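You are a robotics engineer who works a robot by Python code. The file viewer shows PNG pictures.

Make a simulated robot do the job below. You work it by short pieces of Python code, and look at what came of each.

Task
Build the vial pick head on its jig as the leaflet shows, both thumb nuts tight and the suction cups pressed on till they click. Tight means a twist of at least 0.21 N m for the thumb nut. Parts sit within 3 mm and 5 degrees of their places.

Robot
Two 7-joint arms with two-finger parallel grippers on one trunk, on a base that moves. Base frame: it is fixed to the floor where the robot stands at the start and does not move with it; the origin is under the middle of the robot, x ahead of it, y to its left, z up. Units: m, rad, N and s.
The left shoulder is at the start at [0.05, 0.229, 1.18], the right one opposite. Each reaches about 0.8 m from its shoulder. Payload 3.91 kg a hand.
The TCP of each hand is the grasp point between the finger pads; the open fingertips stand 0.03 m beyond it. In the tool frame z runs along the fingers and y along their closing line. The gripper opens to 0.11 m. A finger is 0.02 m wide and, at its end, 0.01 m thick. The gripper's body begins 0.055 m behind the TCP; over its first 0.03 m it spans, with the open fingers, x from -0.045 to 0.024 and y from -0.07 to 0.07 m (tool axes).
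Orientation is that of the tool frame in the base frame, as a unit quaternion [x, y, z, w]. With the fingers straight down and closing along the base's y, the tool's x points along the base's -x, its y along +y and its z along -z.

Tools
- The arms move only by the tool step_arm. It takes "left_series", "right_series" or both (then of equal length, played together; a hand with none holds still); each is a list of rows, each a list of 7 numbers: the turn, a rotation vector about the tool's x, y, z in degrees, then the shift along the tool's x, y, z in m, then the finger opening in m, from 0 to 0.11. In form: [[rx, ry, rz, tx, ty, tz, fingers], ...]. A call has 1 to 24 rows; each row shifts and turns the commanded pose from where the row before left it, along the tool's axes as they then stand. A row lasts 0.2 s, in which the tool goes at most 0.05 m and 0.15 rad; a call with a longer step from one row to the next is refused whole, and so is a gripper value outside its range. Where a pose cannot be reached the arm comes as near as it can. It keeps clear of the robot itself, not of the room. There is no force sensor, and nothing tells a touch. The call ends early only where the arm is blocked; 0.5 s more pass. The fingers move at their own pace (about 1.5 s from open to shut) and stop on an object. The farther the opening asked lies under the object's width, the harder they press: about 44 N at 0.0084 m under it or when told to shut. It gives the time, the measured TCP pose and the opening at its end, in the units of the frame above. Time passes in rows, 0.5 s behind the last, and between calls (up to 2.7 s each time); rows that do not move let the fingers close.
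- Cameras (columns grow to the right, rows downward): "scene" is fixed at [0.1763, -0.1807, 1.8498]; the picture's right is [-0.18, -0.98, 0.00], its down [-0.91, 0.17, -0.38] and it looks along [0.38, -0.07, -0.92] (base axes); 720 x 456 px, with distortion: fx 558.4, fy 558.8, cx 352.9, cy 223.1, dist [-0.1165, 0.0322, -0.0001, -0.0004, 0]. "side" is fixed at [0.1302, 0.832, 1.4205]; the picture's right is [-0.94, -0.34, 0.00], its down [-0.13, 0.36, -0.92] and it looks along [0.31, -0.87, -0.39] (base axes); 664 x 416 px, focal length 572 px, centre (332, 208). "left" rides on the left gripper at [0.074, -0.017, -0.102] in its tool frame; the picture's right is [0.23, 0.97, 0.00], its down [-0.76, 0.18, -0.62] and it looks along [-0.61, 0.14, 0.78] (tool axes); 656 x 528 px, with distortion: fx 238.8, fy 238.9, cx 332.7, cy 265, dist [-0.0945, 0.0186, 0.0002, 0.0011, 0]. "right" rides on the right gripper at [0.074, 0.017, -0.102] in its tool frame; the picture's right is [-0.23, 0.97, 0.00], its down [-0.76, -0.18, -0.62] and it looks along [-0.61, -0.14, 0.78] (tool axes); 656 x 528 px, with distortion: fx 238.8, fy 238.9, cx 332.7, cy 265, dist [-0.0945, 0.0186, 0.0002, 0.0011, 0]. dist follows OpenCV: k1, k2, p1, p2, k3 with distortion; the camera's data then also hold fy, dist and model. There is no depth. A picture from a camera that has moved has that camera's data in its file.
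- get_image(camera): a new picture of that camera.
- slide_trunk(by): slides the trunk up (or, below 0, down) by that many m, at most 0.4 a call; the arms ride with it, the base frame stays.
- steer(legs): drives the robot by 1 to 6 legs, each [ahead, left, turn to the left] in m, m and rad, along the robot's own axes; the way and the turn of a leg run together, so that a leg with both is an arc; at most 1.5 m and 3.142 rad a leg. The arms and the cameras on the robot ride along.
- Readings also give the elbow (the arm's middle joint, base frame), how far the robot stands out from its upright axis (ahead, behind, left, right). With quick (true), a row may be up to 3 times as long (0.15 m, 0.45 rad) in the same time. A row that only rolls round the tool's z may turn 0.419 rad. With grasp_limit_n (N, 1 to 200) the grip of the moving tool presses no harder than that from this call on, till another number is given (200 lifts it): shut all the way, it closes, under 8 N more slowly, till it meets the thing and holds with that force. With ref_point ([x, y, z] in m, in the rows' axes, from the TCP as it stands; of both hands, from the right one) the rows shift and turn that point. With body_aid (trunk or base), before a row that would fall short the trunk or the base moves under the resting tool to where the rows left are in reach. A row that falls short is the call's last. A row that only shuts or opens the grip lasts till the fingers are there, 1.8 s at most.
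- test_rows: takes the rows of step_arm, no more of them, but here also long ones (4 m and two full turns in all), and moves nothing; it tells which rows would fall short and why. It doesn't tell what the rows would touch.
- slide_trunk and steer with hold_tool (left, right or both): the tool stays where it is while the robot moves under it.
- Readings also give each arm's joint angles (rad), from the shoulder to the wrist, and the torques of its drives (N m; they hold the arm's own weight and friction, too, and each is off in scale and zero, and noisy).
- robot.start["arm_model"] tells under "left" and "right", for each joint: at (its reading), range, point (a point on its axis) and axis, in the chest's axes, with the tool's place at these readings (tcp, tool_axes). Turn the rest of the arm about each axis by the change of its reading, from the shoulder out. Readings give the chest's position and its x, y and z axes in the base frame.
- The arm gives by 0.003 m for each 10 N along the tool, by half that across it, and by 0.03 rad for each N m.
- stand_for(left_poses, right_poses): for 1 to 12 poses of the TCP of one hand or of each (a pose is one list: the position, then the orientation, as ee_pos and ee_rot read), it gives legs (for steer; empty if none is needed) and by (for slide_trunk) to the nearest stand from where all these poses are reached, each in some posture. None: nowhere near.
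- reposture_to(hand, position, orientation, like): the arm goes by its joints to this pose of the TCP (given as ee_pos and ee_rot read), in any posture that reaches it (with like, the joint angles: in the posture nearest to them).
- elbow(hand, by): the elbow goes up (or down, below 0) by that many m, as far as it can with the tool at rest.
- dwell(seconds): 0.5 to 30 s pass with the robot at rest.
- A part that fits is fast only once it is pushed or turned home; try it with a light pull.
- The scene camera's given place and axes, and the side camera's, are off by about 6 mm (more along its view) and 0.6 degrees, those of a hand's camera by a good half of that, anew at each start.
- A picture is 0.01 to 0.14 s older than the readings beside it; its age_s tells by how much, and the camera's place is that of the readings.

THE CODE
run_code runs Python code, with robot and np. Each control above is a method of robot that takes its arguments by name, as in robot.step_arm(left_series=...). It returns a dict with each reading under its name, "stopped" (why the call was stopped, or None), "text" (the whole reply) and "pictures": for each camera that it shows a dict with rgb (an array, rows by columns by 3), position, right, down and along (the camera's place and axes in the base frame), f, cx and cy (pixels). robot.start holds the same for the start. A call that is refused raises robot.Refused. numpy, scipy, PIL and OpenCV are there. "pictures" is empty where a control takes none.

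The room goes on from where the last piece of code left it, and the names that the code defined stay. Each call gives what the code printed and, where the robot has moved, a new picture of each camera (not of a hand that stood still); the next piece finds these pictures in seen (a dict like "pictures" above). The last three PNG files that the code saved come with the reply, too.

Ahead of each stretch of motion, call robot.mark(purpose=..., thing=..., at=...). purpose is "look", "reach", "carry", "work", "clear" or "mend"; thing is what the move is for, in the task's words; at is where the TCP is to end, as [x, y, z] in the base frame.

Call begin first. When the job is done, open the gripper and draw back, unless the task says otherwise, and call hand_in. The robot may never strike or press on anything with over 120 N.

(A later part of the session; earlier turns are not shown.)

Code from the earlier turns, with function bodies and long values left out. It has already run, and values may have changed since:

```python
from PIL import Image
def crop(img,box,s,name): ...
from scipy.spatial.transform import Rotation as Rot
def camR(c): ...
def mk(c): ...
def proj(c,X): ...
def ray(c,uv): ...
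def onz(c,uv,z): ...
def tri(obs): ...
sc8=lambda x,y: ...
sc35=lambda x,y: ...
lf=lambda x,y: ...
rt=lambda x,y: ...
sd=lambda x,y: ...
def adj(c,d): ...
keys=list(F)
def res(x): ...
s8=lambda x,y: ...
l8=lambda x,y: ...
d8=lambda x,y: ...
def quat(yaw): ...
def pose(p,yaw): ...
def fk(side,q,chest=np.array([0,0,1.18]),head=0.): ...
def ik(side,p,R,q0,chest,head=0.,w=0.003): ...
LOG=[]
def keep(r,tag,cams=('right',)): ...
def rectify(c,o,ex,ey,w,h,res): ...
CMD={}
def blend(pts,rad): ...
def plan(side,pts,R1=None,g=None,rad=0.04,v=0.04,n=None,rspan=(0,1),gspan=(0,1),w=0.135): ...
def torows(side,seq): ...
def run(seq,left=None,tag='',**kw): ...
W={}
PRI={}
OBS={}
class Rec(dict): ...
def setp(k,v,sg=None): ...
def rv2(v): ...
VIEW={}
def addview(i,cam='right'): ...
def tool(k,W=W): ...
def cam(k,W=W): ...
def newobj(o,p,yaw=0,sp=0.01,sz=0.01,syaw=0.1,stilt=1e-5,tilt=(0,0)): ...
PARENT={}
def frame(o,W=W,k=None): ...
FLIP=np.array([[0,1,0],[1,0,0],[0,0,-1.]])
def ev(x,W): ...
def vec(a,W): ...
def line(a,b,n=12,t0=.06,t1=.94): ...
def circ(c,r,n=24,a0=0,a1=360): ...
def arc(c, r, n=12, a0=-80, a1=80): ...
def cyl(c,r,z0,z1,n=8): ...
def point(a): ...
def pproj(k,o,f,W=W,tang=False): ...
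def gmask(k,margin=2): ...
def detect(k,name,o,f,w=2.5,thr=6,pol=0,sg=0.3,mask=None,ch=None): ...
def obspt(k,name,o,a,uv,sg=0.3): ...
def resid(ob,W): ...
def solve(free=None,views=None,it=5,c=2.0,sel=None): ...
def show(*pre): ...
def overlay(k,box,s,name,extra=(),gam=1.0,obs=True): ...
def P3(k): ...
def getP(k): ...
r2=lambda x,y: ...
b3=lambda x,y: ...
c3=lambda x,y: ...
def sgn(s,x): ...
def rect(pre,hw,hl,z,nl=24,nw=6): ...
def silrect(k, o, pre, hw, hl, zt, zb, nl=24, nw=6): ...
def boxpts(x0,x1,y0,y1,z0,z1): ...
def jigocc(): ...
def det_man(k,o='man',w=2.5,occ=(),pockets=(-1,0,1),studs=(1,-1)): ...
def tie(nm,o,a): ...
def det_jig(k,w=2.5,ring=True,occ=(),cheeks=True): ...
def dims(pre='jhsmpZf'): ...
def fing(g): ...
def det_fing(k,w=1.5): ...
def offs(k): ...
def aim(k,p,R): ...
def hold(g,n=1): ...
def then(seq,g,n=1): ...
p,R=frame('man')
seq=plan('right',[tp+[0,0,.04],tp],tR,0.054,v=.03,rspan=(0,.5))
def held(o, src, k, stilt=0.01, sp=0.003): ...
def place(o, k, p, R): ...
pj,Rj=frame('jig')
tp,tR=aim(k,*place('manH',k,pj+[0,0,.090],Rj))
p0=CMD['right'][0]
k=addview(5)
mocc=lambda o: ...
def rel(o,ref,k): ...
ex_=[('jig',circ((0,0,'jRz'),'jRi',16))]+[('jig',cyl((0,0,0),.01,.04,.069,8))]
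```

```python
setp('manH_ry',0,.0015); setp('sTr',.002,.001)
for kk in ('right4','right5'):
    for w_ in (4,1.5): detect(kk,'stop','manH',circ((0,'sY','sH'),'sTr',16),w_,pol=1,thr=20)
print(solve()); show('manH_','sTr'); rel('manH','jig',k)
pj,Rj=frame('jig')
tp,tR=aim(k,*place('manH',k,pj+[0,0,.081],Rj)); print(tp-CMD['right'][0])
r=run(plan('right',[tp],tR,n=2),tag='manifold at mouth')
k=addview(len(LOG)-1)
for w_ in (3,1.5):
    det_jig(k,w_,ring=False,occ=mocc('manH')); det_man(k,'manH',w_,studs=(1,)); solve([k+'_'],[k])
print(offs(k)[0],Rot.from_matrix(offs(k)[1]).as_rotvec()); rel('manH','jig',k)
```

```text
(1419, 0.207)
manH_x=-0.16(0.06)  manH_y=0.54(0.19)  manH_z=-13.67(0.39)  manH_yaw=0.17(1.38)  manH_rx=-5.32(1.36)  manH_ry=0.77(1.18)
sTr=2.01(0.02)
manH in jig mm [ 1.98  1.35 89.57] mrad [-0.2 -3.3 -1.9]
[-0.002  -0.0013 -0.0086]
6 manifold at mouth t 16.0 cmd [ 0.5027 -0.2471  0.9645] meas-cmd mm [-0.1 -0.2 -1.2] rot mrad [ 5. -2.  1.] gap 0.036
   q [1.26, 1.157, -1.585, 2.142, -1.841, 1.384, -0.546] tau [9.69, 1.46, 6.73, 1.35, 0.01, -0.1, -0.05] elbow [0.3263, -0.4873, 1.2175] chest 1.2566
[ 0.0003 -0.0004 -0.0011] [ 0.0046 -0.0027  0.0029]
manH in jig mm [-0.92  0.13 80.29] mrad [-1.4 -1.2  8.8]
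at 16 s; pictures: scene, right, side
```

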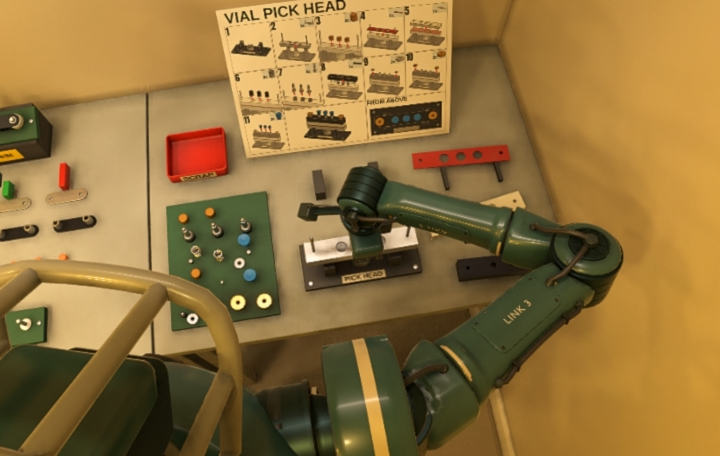

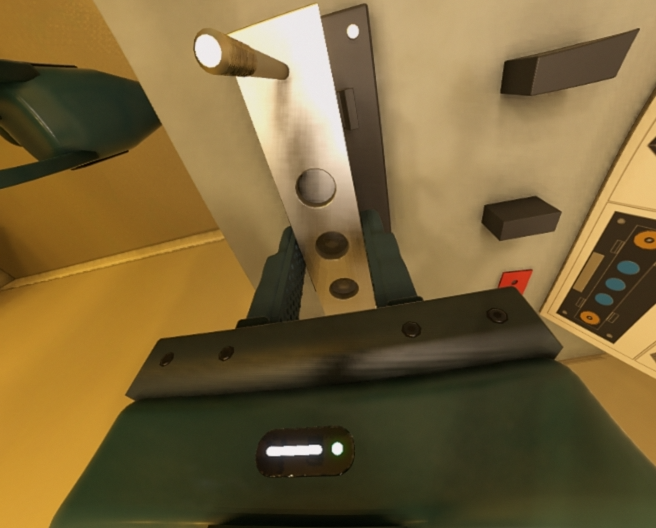

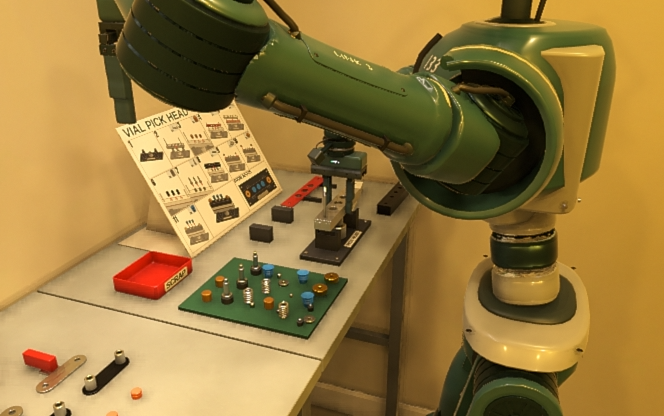

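```python
def snap(tag='snap',cams=('right',)):
    e0=LOG[-1]; pics={c:robot.get_image(camera=c)['pictures'][c] for c in cams}
    e=dict(tag=tag,r=e0['r'],pics=pics,cmd=e0['cmd']); LOG.append(e); return len(LOG)-1
i=snap(); k=addview(i)
print(LOG[i]['pics']['right']['position'],LOG[i-1]['pics']['right']['position'],seen['right']['position'],LOG[i]['pics']['right']['age_s'])
for w_ in (3,1.5):
    det_jig(k,w_,ring=False,occ=mocc('manH')); det_man(k,'manH',w_,studs=(1,)); solve([k+'_'],[k])
print(offs(k)[0],Rot.from_matrix(offs(k)[1]).as_rotvec()); rel('manH','jig',k)
for e in LOG[3:7]:
    p,R,_=fk('right',np.array(e['r']['right_joint angles']),np.array(e['r']['chest position']),0.0031)
    print(((p-e['cmd'][0])*1e3).round(1),(Rot.from_matrix(R@e['cmd'][1].T).as_rotvec()*1e3).round(1))
```

```text
[ 0.5213 -0.1746  1.0654] [ 0.5213 -0.1746  1.0654] [ 0.5213 -0.1746  1.0654] 0.024
[ 0.0003 -0.0004 -0.0011] [ 0.0046 -0.0027  0.0029]
manH in jig mm [-0.92  0.12 80.29] mrad [-1.4 -1.2  8.8]
[-0.9  0.2  0.2] [-0.3 -0.5 -3.2]
[ 0.6 -1.4 -0.1] [ 2.9 -3.3 -3.3]
[ 1.  -1.1 -0.3] [ 4.1 -2.3 -7.3]
[-0.4 -0.5 -1.3] [ 5.  -4.1  1. ]
at 16 s; pictures: none, as the robot has not moved
```

```python
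tp,tR=aim(k,*place('manH',k,pj+[-0.0003,0,.0550],Rj@rv2([0,0,.003])))
p0=CMD['right'][0]
r=run(plan('right',[np.r_[tp[:2],p0[2]-.003],tp],tR,rad=.002,v=.008,rspan=(0,.3)),tag='manifold down')
k=addview(len(LOG)-1)
for w_ in (3,1.5):
    det_jig(k,w_,ring=False,occ=mocc('manH')); det_man(k,'manH',w_,studs=(1,)); print(solve([k+'_'],[k]))
print(offs(k)[0],Rot.from_matrix(offs(k)[1]).as_rotvec()); rel('manH','jig',k)
overlay(k,(180,0,440,330),4,'a.png')
crop(robot.get_image(camera='side')['pictures']['side']['rgb'],(290,170,380,270),10,'b.png')
```

```text
8 manifold down t 17.3 cmd [ 0.5033 -0.2473  0.9392] meas-cmd mm [-0.1 -0.1 -0.2] rot mrad [ 5. -5. -5.] gap 0.036
   q [1.211, 1.136, -1.606, 2.105, -1.892, 1.337, -0.538] tau [8.15, 1.75, 5.61, 1.13, -0.04, -0.17, -0.12] elbow [0.331, -0.485, 1.2051] chest 1.2567
(124, 0.258)
(128, 0.258)
[ 0.0003 -0.0001  0.0013] [ 0.0046 -0.0054 -0.0026]
manH in jig mm [-0.21  0.29 57.42] mrad [ 0.1 -2.7 -2.5]
at 17 s; pictures: scene, right, side, a.png, b.png
```

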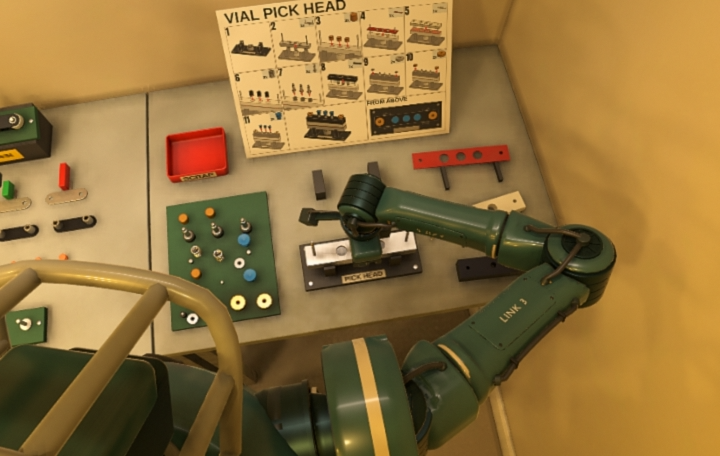

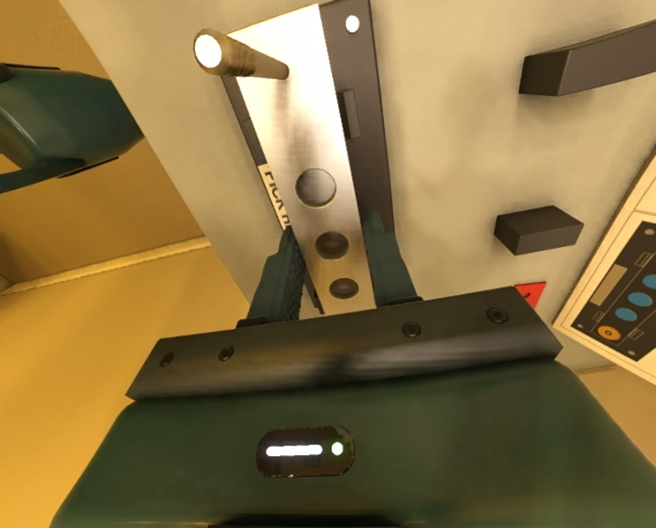

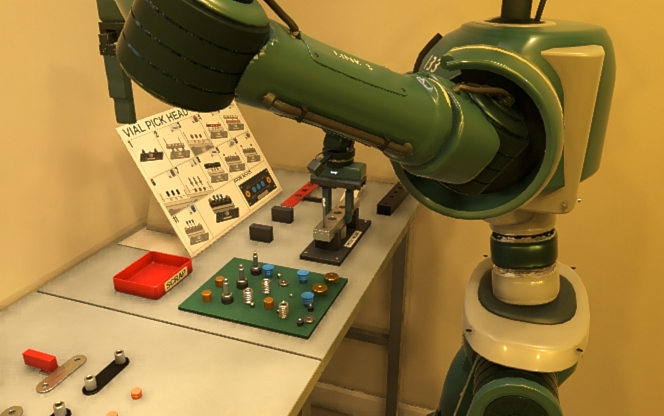

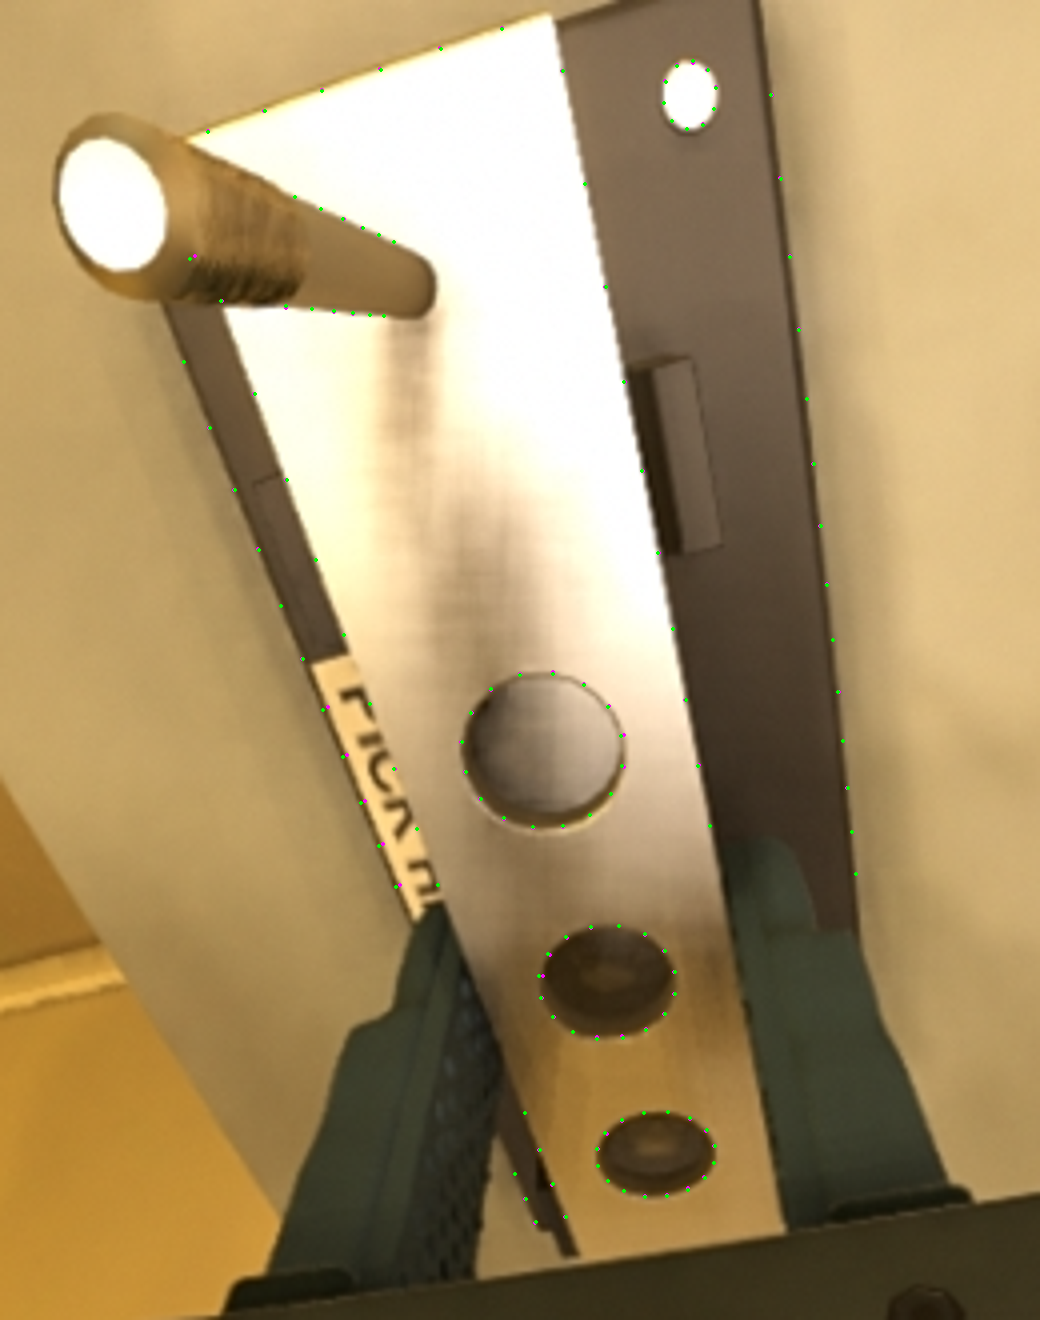

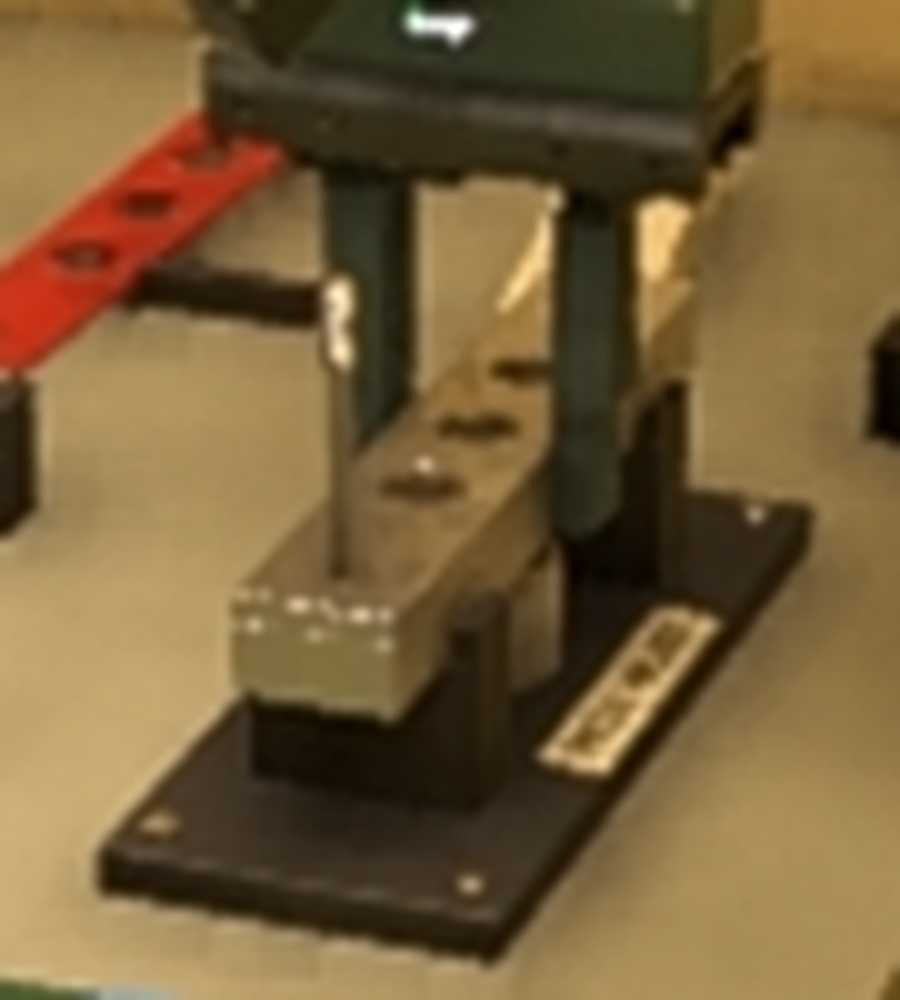

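```python
print(solve())
for nm,o in dict(ballA=[sc8(244,608),lf(1242,565),('right2',r2(1354,347))],ballB=[sc8(708,536),lf(1024,518),('right2',r2(1143,386))],ballC=[sc8(495,777),lf(1148,443),('right2',r2(1248,265))],ballD=[sc8(260,812),('right2',r2(1360,246))],pinA=[sc8(185,1032),lf(1329,377),('right2',r2(1416,124))],pinB=[sc8(387,1002),lf(1226,349),('right2',r2(1312,141))]).items():
    X,e_=tri([(cam(c if c[-1]=='2' else c+'0'),np.array(uv)) for c,uv in o]); print(nm,X,e_)
    for a,v in zip('xyz',X): setp(f'P{nm}_{a}',v,.002)
MAT={}
for nm in keys+['ballA','ballB','ballC','ballD','pinA','pinB']:
    t=nm.rstrip('123ABCD')
    d=dict(fil=(.009,.016),pl=(.0105,.047),sp=(.009,.026),cup=(.012,.024),w=(.0105,.006),nut=(.0145,.015),ball=(.0045,.009),pin=(.0055,.013)).get(t)
    if d: MAT[nm]=dict(p=getP(nm)[:2],r=d[0],h=d[1])
def clear(nm,yaw,gap,gone=(),zt=.002,off=0):
    a=np.radians(yaw); ex=np.array([np.cos(a),np.sin(a)]); ey=np.array([np.sin(a),-np.cos(a)]); best=(9,'')
    for o,m in MAT.items():
        if o==nm or o in gone: continue
        d=m['p']-MAT[nm]['p']; x=abs(d@ex-off); y=abs(d@ey)
        lv=[(m['r'],m['h'])] if o[:2]!='pl' else [(.0105,.016),(.0045,.047)]
        for rr,h in lv:
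            if h<zt-.002: continue
            th=.011 if h-zt<.022 else .018
            dist=np.hypot(max(x-.0105,0),max(y-gap/2-th,gap/2-y,0))-rr
            best=min(best,(round(dist*1e3,1),o))
    return best
gone=[]
for nm in ['fil3','fil2','fil1','sp2','sp1','sp3','pl3','pl2','pl1','w1','w2','nut2','nut1','cup1','cup2','cup3']:
    print(nm,MAT[nm]['p'],[(y,)+clear(nm,y,2*MAT[nm]['r']+.010,gone) for y in range(30,200,20)])
    if nm[:2]!='pl': gone.append(nm)
im=Image.fromarray(rectify(cam('right2'),np.array([.69,.125,.872]),np.array([0,-1.,0]),np.array([-1.,0,0]),.225,.28,.00022)); im.save('a.png')
```

```text
(1779, 0.21)
ballA [0.5535 0.0663 0.8727] [array([ 0.3, -0. ]), array([0.1, 0. ]), array([ 0.2, -0. ])]
ballB [ 0.5524 -0.0434  0.8716] [array([ 0.1, -0.1]), array([0. , 0.1]), array([ 0.1, -0.2])]
ballC [0.5028 0.0123 0.8702] [array([0.2, 0.1]), array([0. , 0.1]), array([ 0.1, -0. ])]
ballD [0.5052 0.0683 0.8672] [array([0., 0.]), array([0., 0.])]
pinA [0.4542 0.088  0.8736] [array([-0. ,  0.2]), array([-0.1,  0.3]), array([-0. , -0.1])]
pinB [0.4528 0.0412 0.8733] [array([0.3, 0.4]), array([-0. ,  0.6]), array([ 0.2, -0.1])]
fil3 [0.5255 0.0571] [(30, np.float64(-3.0), 'ballD'), (50, np.float64(-4.5), 'ballD'), (70, np.float64(-4.5), 'ballD'), (90, np.float64(-3.9), 'ballD'), (110, np.float64(-0.0), 'ballA'), (130, np.float64(-2.1), 'ballA'), (150, np.float64(4.7), 'ballA'), (170, np.float64(8.7), 'ballD'), (190, np.float64(3.1), 'ballD')]
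fil2 [0.6439 0.0208] [(30, 9, ''), (50, 9, ''), (70, np.float64(5.6), 'pl2'), (90, np.float64(4.2), 'pl2'), (110, np.float64(5.1), 'pl2'), (130, np.float64(4.4), 'pl2'), (150, 9, ''), (170, 9, ''), (190, 9, '')]
fil1 [0.641  0.0731] [(30, 9, ''), (50, np.float64(8.3), 'pl1'), (70, np.float64(1.2), 'pl1'), (90, np.float64(0.8), 'pl1'), (110, np.float64(0.9), 'pl1'), (130, np.float64(1.0), 'pl1'), (150, np.float64(7.9), 'pl1'), (170, 9, ''), (190, 9, '')]
sp2 [0.5524 0.0117] [(30, 9, ''), (50, 9, ''), (70, 9, ''), (90, 9, ''), (110, np.float64(6.8), 'w1'), (130, np.float64(2.3), 'w1'), (150, np.float64(2.2), 'sp1'), (170, np.float64(2.1), 'sp1'), (190, np.float64(4.0), 'sp1')]
sp1 [0.5677 0.0528] [(30, np.float64(-4.5), 'ballA'), (50, np.float64(-4.5), 'ballA'), (70, np.float64(-4.5), 'ballA'), (90, np.float64(-1.5), 'ballA'), (110, np.float64(1.8), 'pl1'), (130, np.float64(0.2), 'pl1'), (150, np.float64(4.2), 'pl1'), (170, np.float64(2.1), 'ballA'), (190, np.float64(-3.4), 'ballA')]
sp3 [0.49   0.0724] [(30, np.float64(-1.6), 'ballD'), (50, np.float64(-4.5), 'ballD'), (70, np.float64(-4.5), 'ballD'), (90, np.float64(-4.5), 'ballD'), (110, np.float64(-3.3), 'ballD'), (130, np.float64(1.1), 'ballD'), (150, np.float64(6.5), 'cup3'), (170, np.float64(5.0), 'cup3'), (190, np.float64(3.7), 'ballD')]
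pl3 [ 0.6021 -0.0445] [(30, np.float64(1.0), 'cup1'), (50, np.float64(-7.0), 'cup1'), (70, np.float64(-12.0), 'cup1'), (90, np.float64(-12.0), 'cup1'), (110, np.float64(-7.6), 'cup1'), (130, np.float64(0.6), 'cup1'), (150, np.float64(6.6), 'cup1'), (170, 9, ''), (190, np.float64(7.0), 'cup1')]
pl2 [0.6032 0.011 ] [(30, 9, ''), (50, 9, ''), (70, 9, ''), (90, 9, ''), (110, 9, ''), (130, 9, ''), (150, 9, ''), (170, 9, ''), (190, 9, '')]
pl1 [0.6036 0.0662] [(30, 9, ''), (50, 9, ''), (70, 9, ''), (90, 9, ''), (110, 9, ''), (130, 9, ''), (150, 9, ''), (170, 9, ''), (190, 9, '')]
w1 [ 0.5344 -0.0239] [(30, np.float64(-4.5), 'ballB'), (50, np.float64(-6.3), 'cup1'), (70, np.float64(-4.7), 'cup1'), (90, np.float64(-5.4), 'cup1'), (110, np.float64(-8.3), 'cup2'), (130, np.float64(-8.3), 'cup2'), (150, np.float64(-3.7), 'cup2'), (170, np.float64(6.1), 'ballB'), (190, np.float64(-0.7), 'ballB')]
w2 [0.4441 0.0721] [(30, np.float64(-0.8), 'pinB'), (50, np.float64(1.2), 'cup3'), (70, np.float64(8.3), 'pinA'), (90, np.float64(2.1), 'pinA'), (110, np.float64(-4.4), 'pinA'), (130, np.float64(-5.5), 'pinA'), (150, np.float64(-5.5), 'pinA'), (170, np.float64(-5.5), 'pinA'), (190, np.float64(-2.7), 'pinA')]
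nut2 [ 0.4516 -0.0617] [(30, np.float64(5.1), 'nut1'), (50, 9, ''), (70, 9, ''), (90, np.float64(3.1), 'cup2'), (110, np.float64(4.0), 'cup2'), (130, np.float64(2.9), 'cup2'), (150, np.float64(1.2), 'nut1'), (170, np.float64(2.6), 'nut1'), (190, np.float64(1.0), 'nut1')]
nut1 [ 0.4572 -0.0143] [(30, np.float64(4.7), 'cup2'), (50, np.float64(2.9), 'cup2'), (70, np.float64(2.1), 'cup2'), (90, np.float64(7.3), 'cup2'), (110, 9, ''), (130, np.float64(6.9), 'cup3'), (150, np.float64(-5.2), 'cup3'), (170, np.float64(-5.4), 'cup3'), (190, np.float64(-6.5), 'cup3')]
cup1 [ 0.5721 -0.0395] [(30, np.float64(2.5), 'pl3'), (50, np.float64(-5.5), 'pl3'), (70, np.float64(-8.6), 'pl3'), (90, np.float64(-8.5), 'pl3'), (110, np.float64(-6.1), 'pl3'), (130, np.float64(-4.5), 'ballB'), (150, np.float64(1.4), 'ballB'), (170, np.float64(8.2), 'ballB'), (190, np.float64(8.9), 'pl3')]
cup2 [ 0.5017 -0.0428] [(30, 9, ''), (50, 9, ''), (70, 9, ''), (90, 9, ''), (110, 9, ''), (130, 9, ''), (150, 9, ''), (170, 9, ''), (190, 9, '')]
cup3 [0.4635 0.0294] [(30, np.float64(-4.0), 'pinB'), (50, np.float64(-4.3), 'pinB'), (70, np.float64(-2.6), 'pinB'), (90, np.float64(0.9), 'pinB'), (110, np.float64(6.2), 'pinB'), (130, 9, ''), (150, np.float64(7.5), 'pinB'), (170, np.float64(2.1), 'pinB'), (190, np.float64(-1.9), 'pinB')]
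at 17 s; pictures: a.png
```

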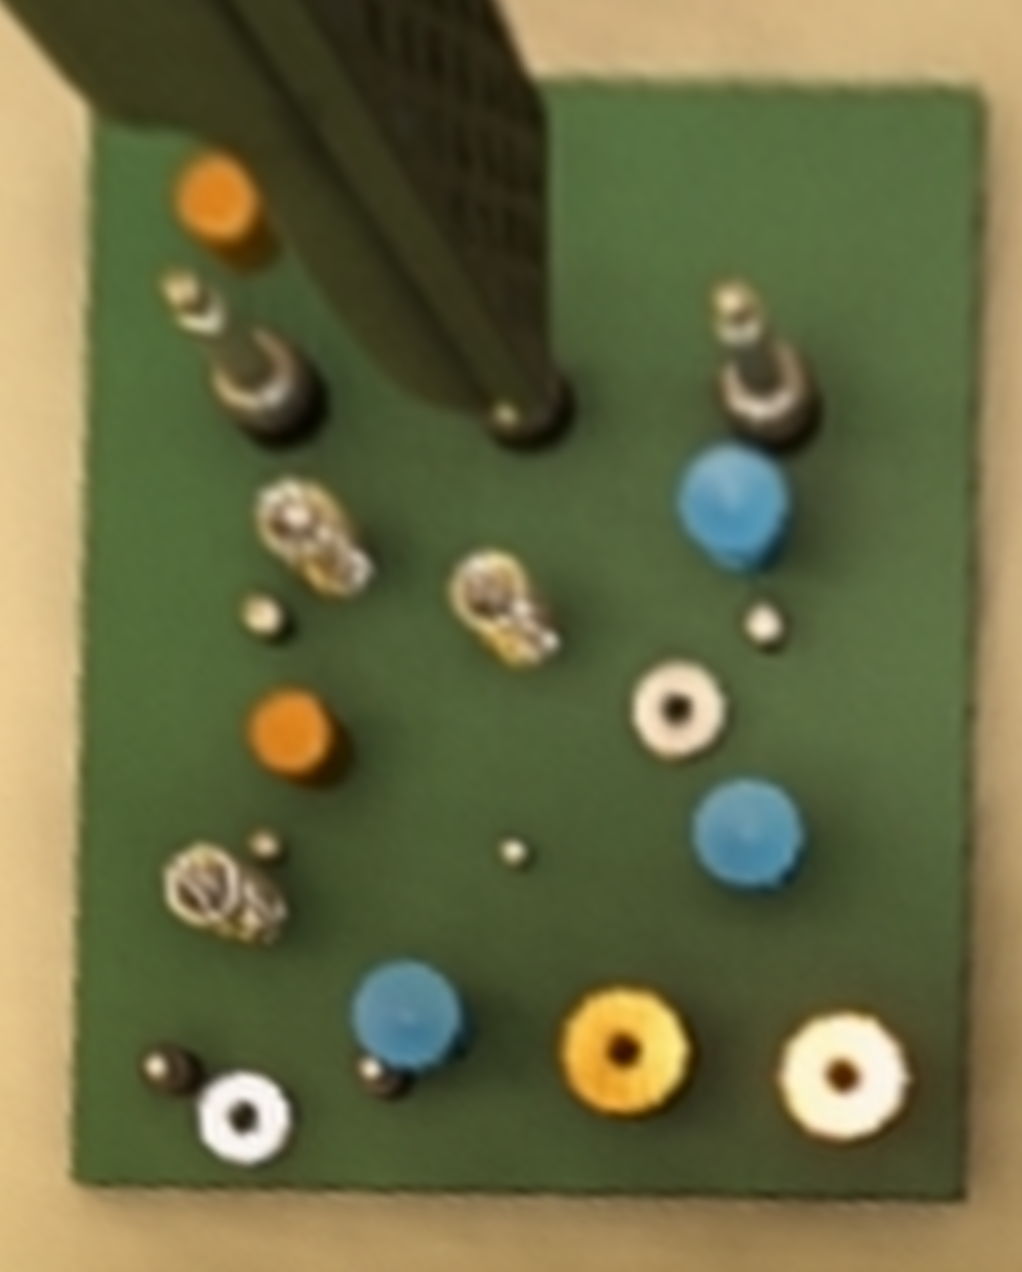

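```python
GONE=[]; EXTRA={}
def obstacles(skip=()):
    O=[]
    for nm,m in MAT.items():
        if nm in skip: continue
        if nm[:2]=='pl':
            O.append((nm+'stand',*m['p'],.0105,.8647+.0135))
            if nm not in GONE: O.append((nm,*m['p'],.0045,.8647+.048))
        elif nm not in GONE: O.append((nm,*m['p'],m['r'],.8647+m['h']))
    pj,Rj=frame('jig')
    for s_ in (1,-1): q=pj+Rj@[0,s_*.082,0]; O.append((f'stud{s_}',q[0],q[1],.003,.993))
    for nm,(y,rr,zt) in EXTRA.items():
        if nm not in skip: q=pj+Rj@[0,y,0]; O.append((nm,q[0],q[1],rr,zt))
    return O
def check(seq,skip=(),load=None,start=True):
    O=[o for o in obstacles(skip) if o[0] not in skip]; pts=[];rad=[];nm=[]
    for n_,x,y,rr,zt in O:
        for z in np.arange(zt,zt-.1,-.005):
            if z>.862: pts.append([x,y,z]); rad.append(rr); nm.append(n_)
    pts=np.array(pts); rad=np.array(rad); full=[tuple(CMD['right'])]+list(seq); best={}
    for i in range(len(full)-1):
        for t in (.25,.5,.75,1):
            p=full[i][0]*(1-t)+full[i+1][0]*t; R=full[i][1]@rv2(t*Rot.from_matrix(full[i][1].T@full[i+1][1]).as_rotvec()); g=max(full[i][2],full[i+1][2])/2
            q=(pts-p)@R; qa=np.c_[q[:,0],np.abs(q[:,1]),q[:,2]]
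            B=[((-.0105,g,.005),(.0105,g+.011,.03)),((-.011,g,-.055),(.011,g+.02,.005)),((-.045,0,-.2),(.026,.085,-.055)),((0,0,-.14),(.1,.045,-.08))]
            if load is not None: B.append(((-load[0],0,0),(load[0],load[1],load[2])))
            for lo,hi in B:
                d=np.maximum(np.maximum(np.array(lo)-qa,qa-np.array(hi)),0); dist=np.hypot(np.maximum(np.hypot(d[:,0],d[:,1])-rad,0),d[:,2]); j=dist.argmin()
                if dist[j]<best.get(nm[j],(9,))[0]: best[nm[j]]=(dist[j],i)
    print('rows',len(seq),'nearest:',[(n_,round(float(d)*1e3,1),i) for n_,(d,i) in sorted(best.items(),key=lambda kv:kv[1])[:4]])
    return min(d for d,i in best.values())
def pre(g,fn):
    # first work the fingers to g, then the path that fn plans
    h=hold(g); g0=CMD['right'][2]; CMD['right'][2]=g; sq=fn(); CMD['right'][2]=g0; return h+sq
setp('mPd',.004,.003); setp('mPf',.009,.001)
for kk in ('right4','right5','right8'):
    for a in (1,0,-1): detect(kk,f'mpf{a}','manH',arc((0,f'{a}*pY','-mPd'),'mPf',7,135,225),1.5)
print(solve(['mPd','mPf'])); show('mPd','mPf'); overlay('right8',(280,160,380,310),8,'a.png')
p0=CMD['right'][0]; tgt=np.r_[MAT['fil2']['p'],.945]
seq=pre(.046,lambda:plan('right',[p0+[0,0,.095],np.r_[tgt[:2],1.02],tgt],quat(50),.028,rad=.07,rspan=(.2,.9),gspan=(.2,.6)))
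if check(seq)>.008:
    robot.mark(purpose='clear',thing='manifold bar with studs',at=list(map(float,p0+[0,0,.06])))
    print(robot.test_rows(right_series=torows('right',seq))['text'])
```

```text
(1833, 0.21)
mPd=6.05(0.14)
mPf=9.99(0.09)
rows 14 nearest: [('stud1', 7.1, 5), ('pl2', 18.8, 13), ('stud-1', 33.9, 0), ('pl3', 80.0, 9)]
at 17 s; pictures: a.png
```

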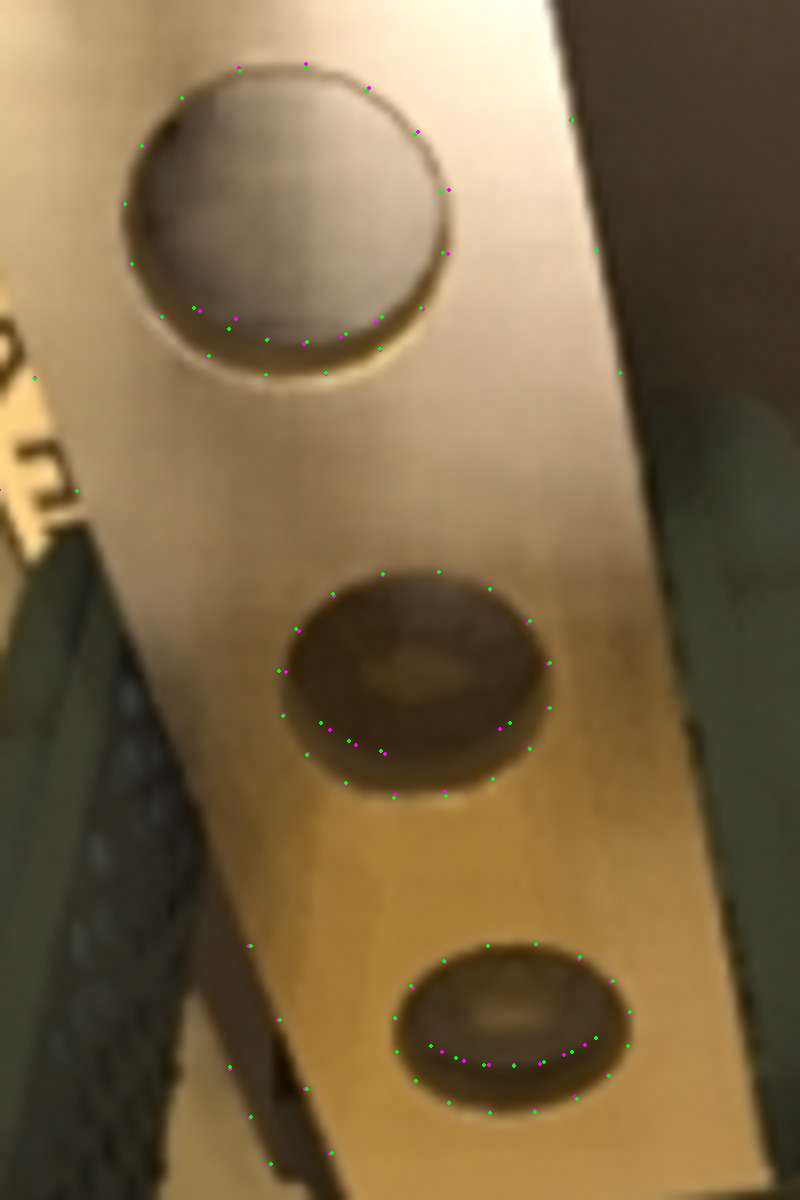

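```python
def mark(pu,th,p): robot.mark(purpose=pu,thing=th,at=[float(x) for x in p])
p0=CMD['right'][0]
mark('clear','manifold bar with studs',p0+[0,0,.06])
r=run(pre(.048,lambda:plan('right',[p0+[0,0,.06]])),tag='off manifold'); iA=len(LOG)-1
p0=CMD['right'][0]; tgt=np.r_[MAT['fil2']['p'],.945]
seq=plan('right',[p0+[0.01,0,.045],np.r_[tgt[:2],1.02],tgt],quat(50),.028,rad=[.04,.08],rspan=(.1,.9),gspan=(.1,.6))
if check(seq)>.008:
    mark('reach','filter',np.r_[tgt[:2],.902]); r=run(seq,tag='over fil2')
k=addview(iA)
PARENT['M']='jig'; newobj('M',(0,0,.057),0,.001,.002,.005,.002)
for w_ in (3,1.5):
    det_jig(k,w_,ring=False,occ=mocc('M')); det_man(k,'M',w_); print(solve())
show('M_'); overlay(k,(200,0,440,330),4,'a.png')
```

```text
9 off manifold t 18.6 cmd [ 0.5033 -0.2473  0.9992] meas-cmd mm [-0.4 -0.9  0.1] rot mrad [ 5. -8. -5.] gap 0.0477
   q [1.309, 1.18, -1.518, 2.178, -1.763, 1.466, -0.541] tau [8.49, 0.99, 5.6, 0.59, 0.08, 0.0, -0.07] elbow [0.3242, -0.4907, 1.2236] chest 1.2566
rows 12 nearest: [('stud1', 16.5, 3), ('pl2', 18.8, 11), ('stud-1', 71.6, 0), ('pl3', 81.3, 7)]
10 over fil2 t 21.3 cmd [0.6439 0.0208 0.945 ] meas-cmd mm [ 0.7 -2.   0.1] rot mrad [-3.  1.  1.] gap 0.0283
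   q [1.285, 0.141, -1.543, 1.222, -1.834, 1.464, 0.22] tau [15.22, -0.68, 5.85, 1.37, -0.1, -0.13, -0.09] elbow [0.4904, -0.2355, 1.177] chest 1.2609
(2030, 0.209)
(2032, 0.208)
M_x=-0.07(0.12)  M_y=0.34(0.16)  M_z=57.46(0.43)  M_yaw=-2.27(0.87)  M_rx=0.73(1.46)  M_ry=-1.91(1.71)
at 21 s; pictures: scene, right, side, a.png
```

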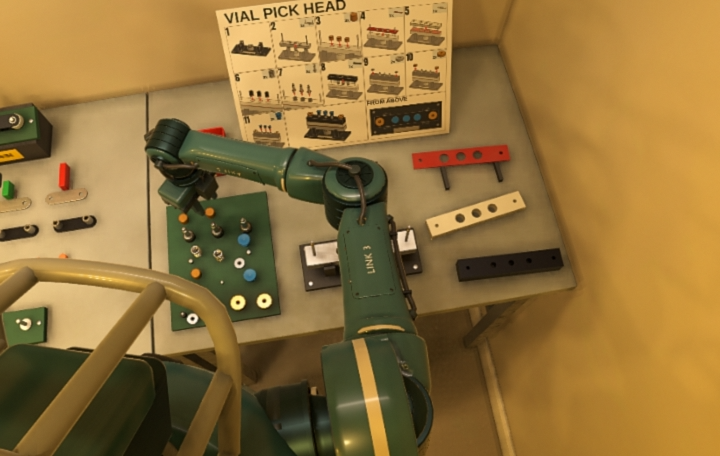

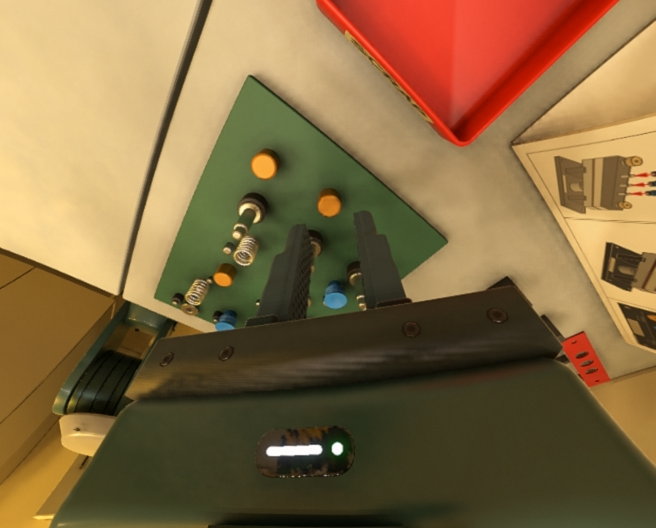

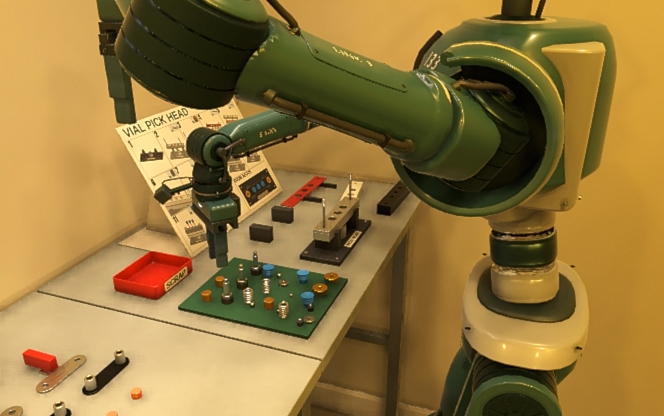

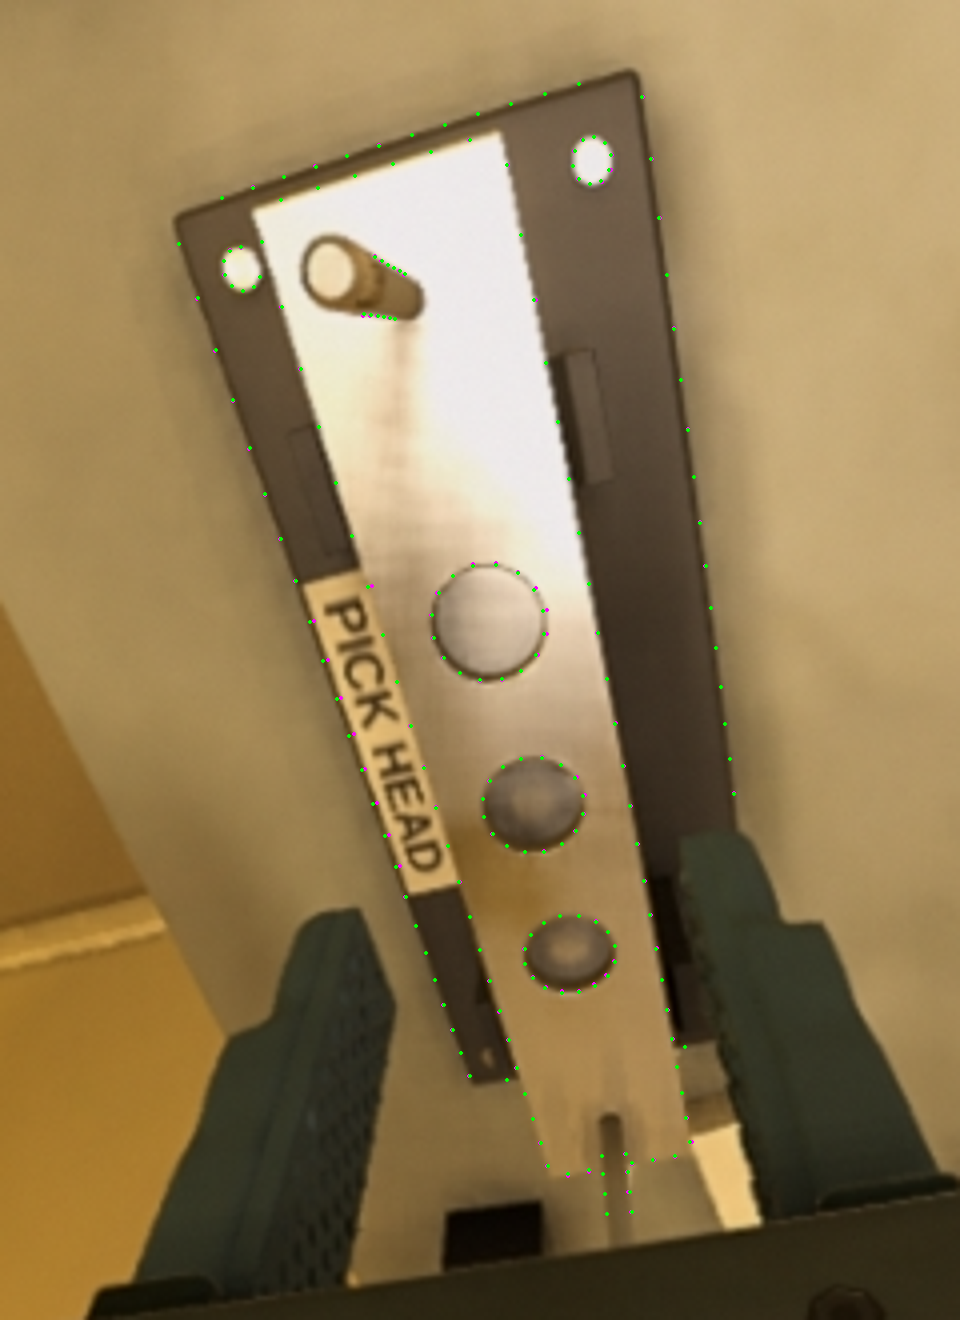

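```python
cs=np.array([getP(n_) for n_ in ('mat_fl','mat_fr','mat_nl','mat_nr')])
newobj('mat',np.r_[cs.mean(0)[:2],W['Zmat']],-.01,.003,.002,.02)
setp('aW',.124,.003); setp('aL',.0995,.003); setp('aT',.004,.001)
for nm,a,b in (('mat_fl',1,1),('mat_fr',1,-1),('mat_nl',-1,1),('mat_nr',-1,-1)): tie(nm,'mat',(sgn(a,'aW'),sgn(b,'aL'),0))
print(solve(['mat_','aW','aL']))
def det_mat(k,w=2.5):
    S_,T_=silrect(k,'mat','a','aW','aL',0,'-aT',20,24); m=gmask(k)
    return sum(detect(k,nm,'mat',f,w,mask=m,thr=25,sg=.35) for nm,f in S_.items())
setp('filR',.0085,.001); setp('filH',.0155,.001); setp('filRt',.008,.001)
def det_fil(k,nm,o,c,zt,w=2,bottom=True,mask=None):
    m=gmask(k,1) if mask is None else mask; n=0
    n+=detect(k,nm+'far',o,arc((c[0],c[1],zt),'filR',12,100,260),w,pol=1,mask=m,thr=15,ch=(.7,.2,-.3))
    n+=detect(k,nm+'near',o,arc((c[0],c[1],zt),'filRt',10,-65,65),w,pol=1,mask=m,thr=8)
    if bottom: n+=detect(k,nm+'bot',o,arc((c[0],c[1],f'{zt}-filH'),'filR',10,-60,60),w,mask=m,thr=8,pol=1,ch=(1,-.7,0),sg=.4)
    return n
k=addview(10)
for w_ in (4,2,1.5):
    det_mat(k,w_)
    for f_ in ('fil1','fil2'): det_fil(k,f_,'world',P3(f_),'Zfil',w_)
    det_fing(k); print(solve())
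det_mat('right2',1.5); print(solve())
show('mat_','filR','filRt','filH','Zfil','Pfil1_','Pfil2_',k+'_'); print(offs(k)[0])
overlay(k,(150,120,400,340),6,'a.png',gam=.8)
```

```text
(2032, 0.208)
(2140, 0.207)
(2141, 0.206)
(2140, 0.206)
(2213, 0.207)
mat_x=553.00(0.34)  mat_y=11.03(0.32)  mat_z=864.50(0.55)  mat_yaw=-17.44(1.33)
filR=8.18(0.09)
filRt=8.30(0.11)
filH=14.65(0.65)
Zfil=880.32(0.58)
Pfil1_x=640.76(0.44)  Pfil1_y=73.23(0.40)  Pfil1_z=882.75(2.15)
Pfil2_x=643.93(0.40)  Pfil2_y=20.65(0.37)  Pfil2_z=883.18(2.17)
right10_0=0.32(0.43)  right10_1=-0.34(0.37)  right10_2=-0.03(0.38)  right10_3=-0.86(1.35)  right10_4=-1.57(1.19)  right10_5=0.17(0.97)
[ 0.0006 -0.0021  0.0008]
at 21 s; pictures: a.png
```

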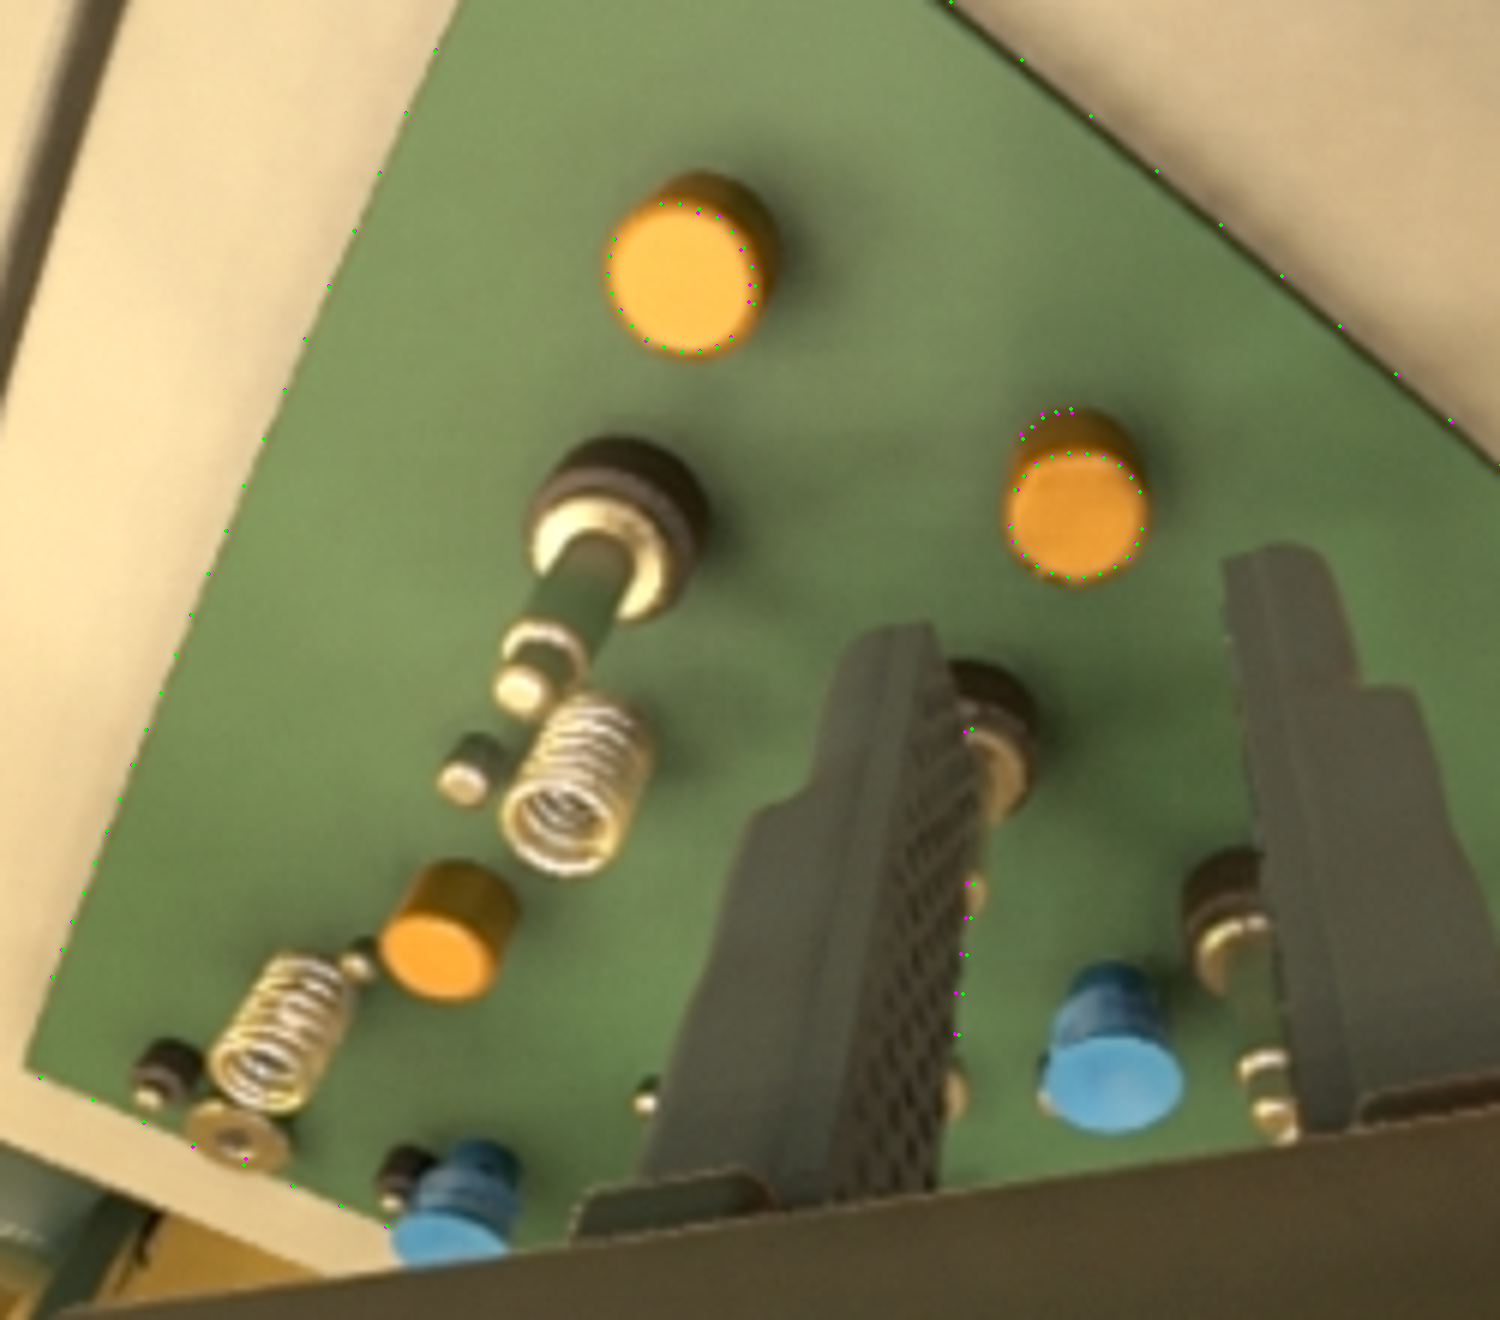

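```python
for kk in list(OBS):
    if kk[1].endswith('bot') and kk[1][:3]=='fil': OBS.pop(kk)
OBS.pop(('right10','fe-1'),None); OBS.pop(('right10','ft-1'),None)
setp('filH',.016,1e-6); W['filRt']=W['filR']=.0082
def det_fil(k,nm,o,c,zt,w=2,mask=None):
    m=gmask(k,1) if mask is None else mask
    return detect(k,nm+'top',o,arc((c[0],c[1],zt),'filR',20,-180,162),w,pol=1,mask=m,thr=10,ch=(.7,.3,-.1))
for f_ in ('fil1','fil2'):
    OBS.pop((k,f_+'far')); OBS.pop((k,f_+'near')); det_fil(k,f_,'world',P3(f_),'Zfil',1.5)
print(solve())
tp,tR=aim(k,np.r_[getP('fil2')[:2],W['mat_z']+.0375],quat(50))
seq=plan('right',[tp+[0,0,.02],tp],tR,v=.025); check(seq,skip=['fil2'])
r=run(then(seq,.008),tag='grip fil2',grasp_limit_n=15)
k=addview(len(LOG)-1); held('f2H',(np.r_[getP('fil2')[:2],W['Zfil']],tool(k)[1]@FLIP),k,1e-6,.002); PRI['f2H_yaw']=(W['f2H_yaw'],1e-6)
for w_ in (3,1.5):
    det_mat(k,w_); det_fil(k,'fil1','world',P3('fil1'),'Zfil',w_); det_fil(k,'fil2','world',P3('fil2'),'Zfil',w_); print(solve([k+'_'],[k],sel=lambda kk:kk[1]!='fil2top'))
overlay(k,(240,150,420,330),7,'a.png',gam=.8)
```

```text
(2199, 0.206)
rows 2 nearest: [('pl2stand', 13.9, 1), ('pl2', 18.9, 0), ('pl1', 69.3, 1)]
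11 grip fil2 t 23.3 cmd [0.6434 0.0228 0.9012] meas-cmd mm [-0.3 -1.1 -0.6] rot mrad [ 1. -4. -6.] gap 0.0166
   q [1.215, 0.112, -1.58, 1.145, -1.876, 1.381, 0.199] tau [14.5, -1.27, 5.42, 1.54, -0.04, -0.05, -0.03] elbow [0.4875, -0.2251, 1.1486] chest 1.2609
(66, 0.11)
(65, 0.093)
at 23 s; pictures: scene, right, side, a.png
```

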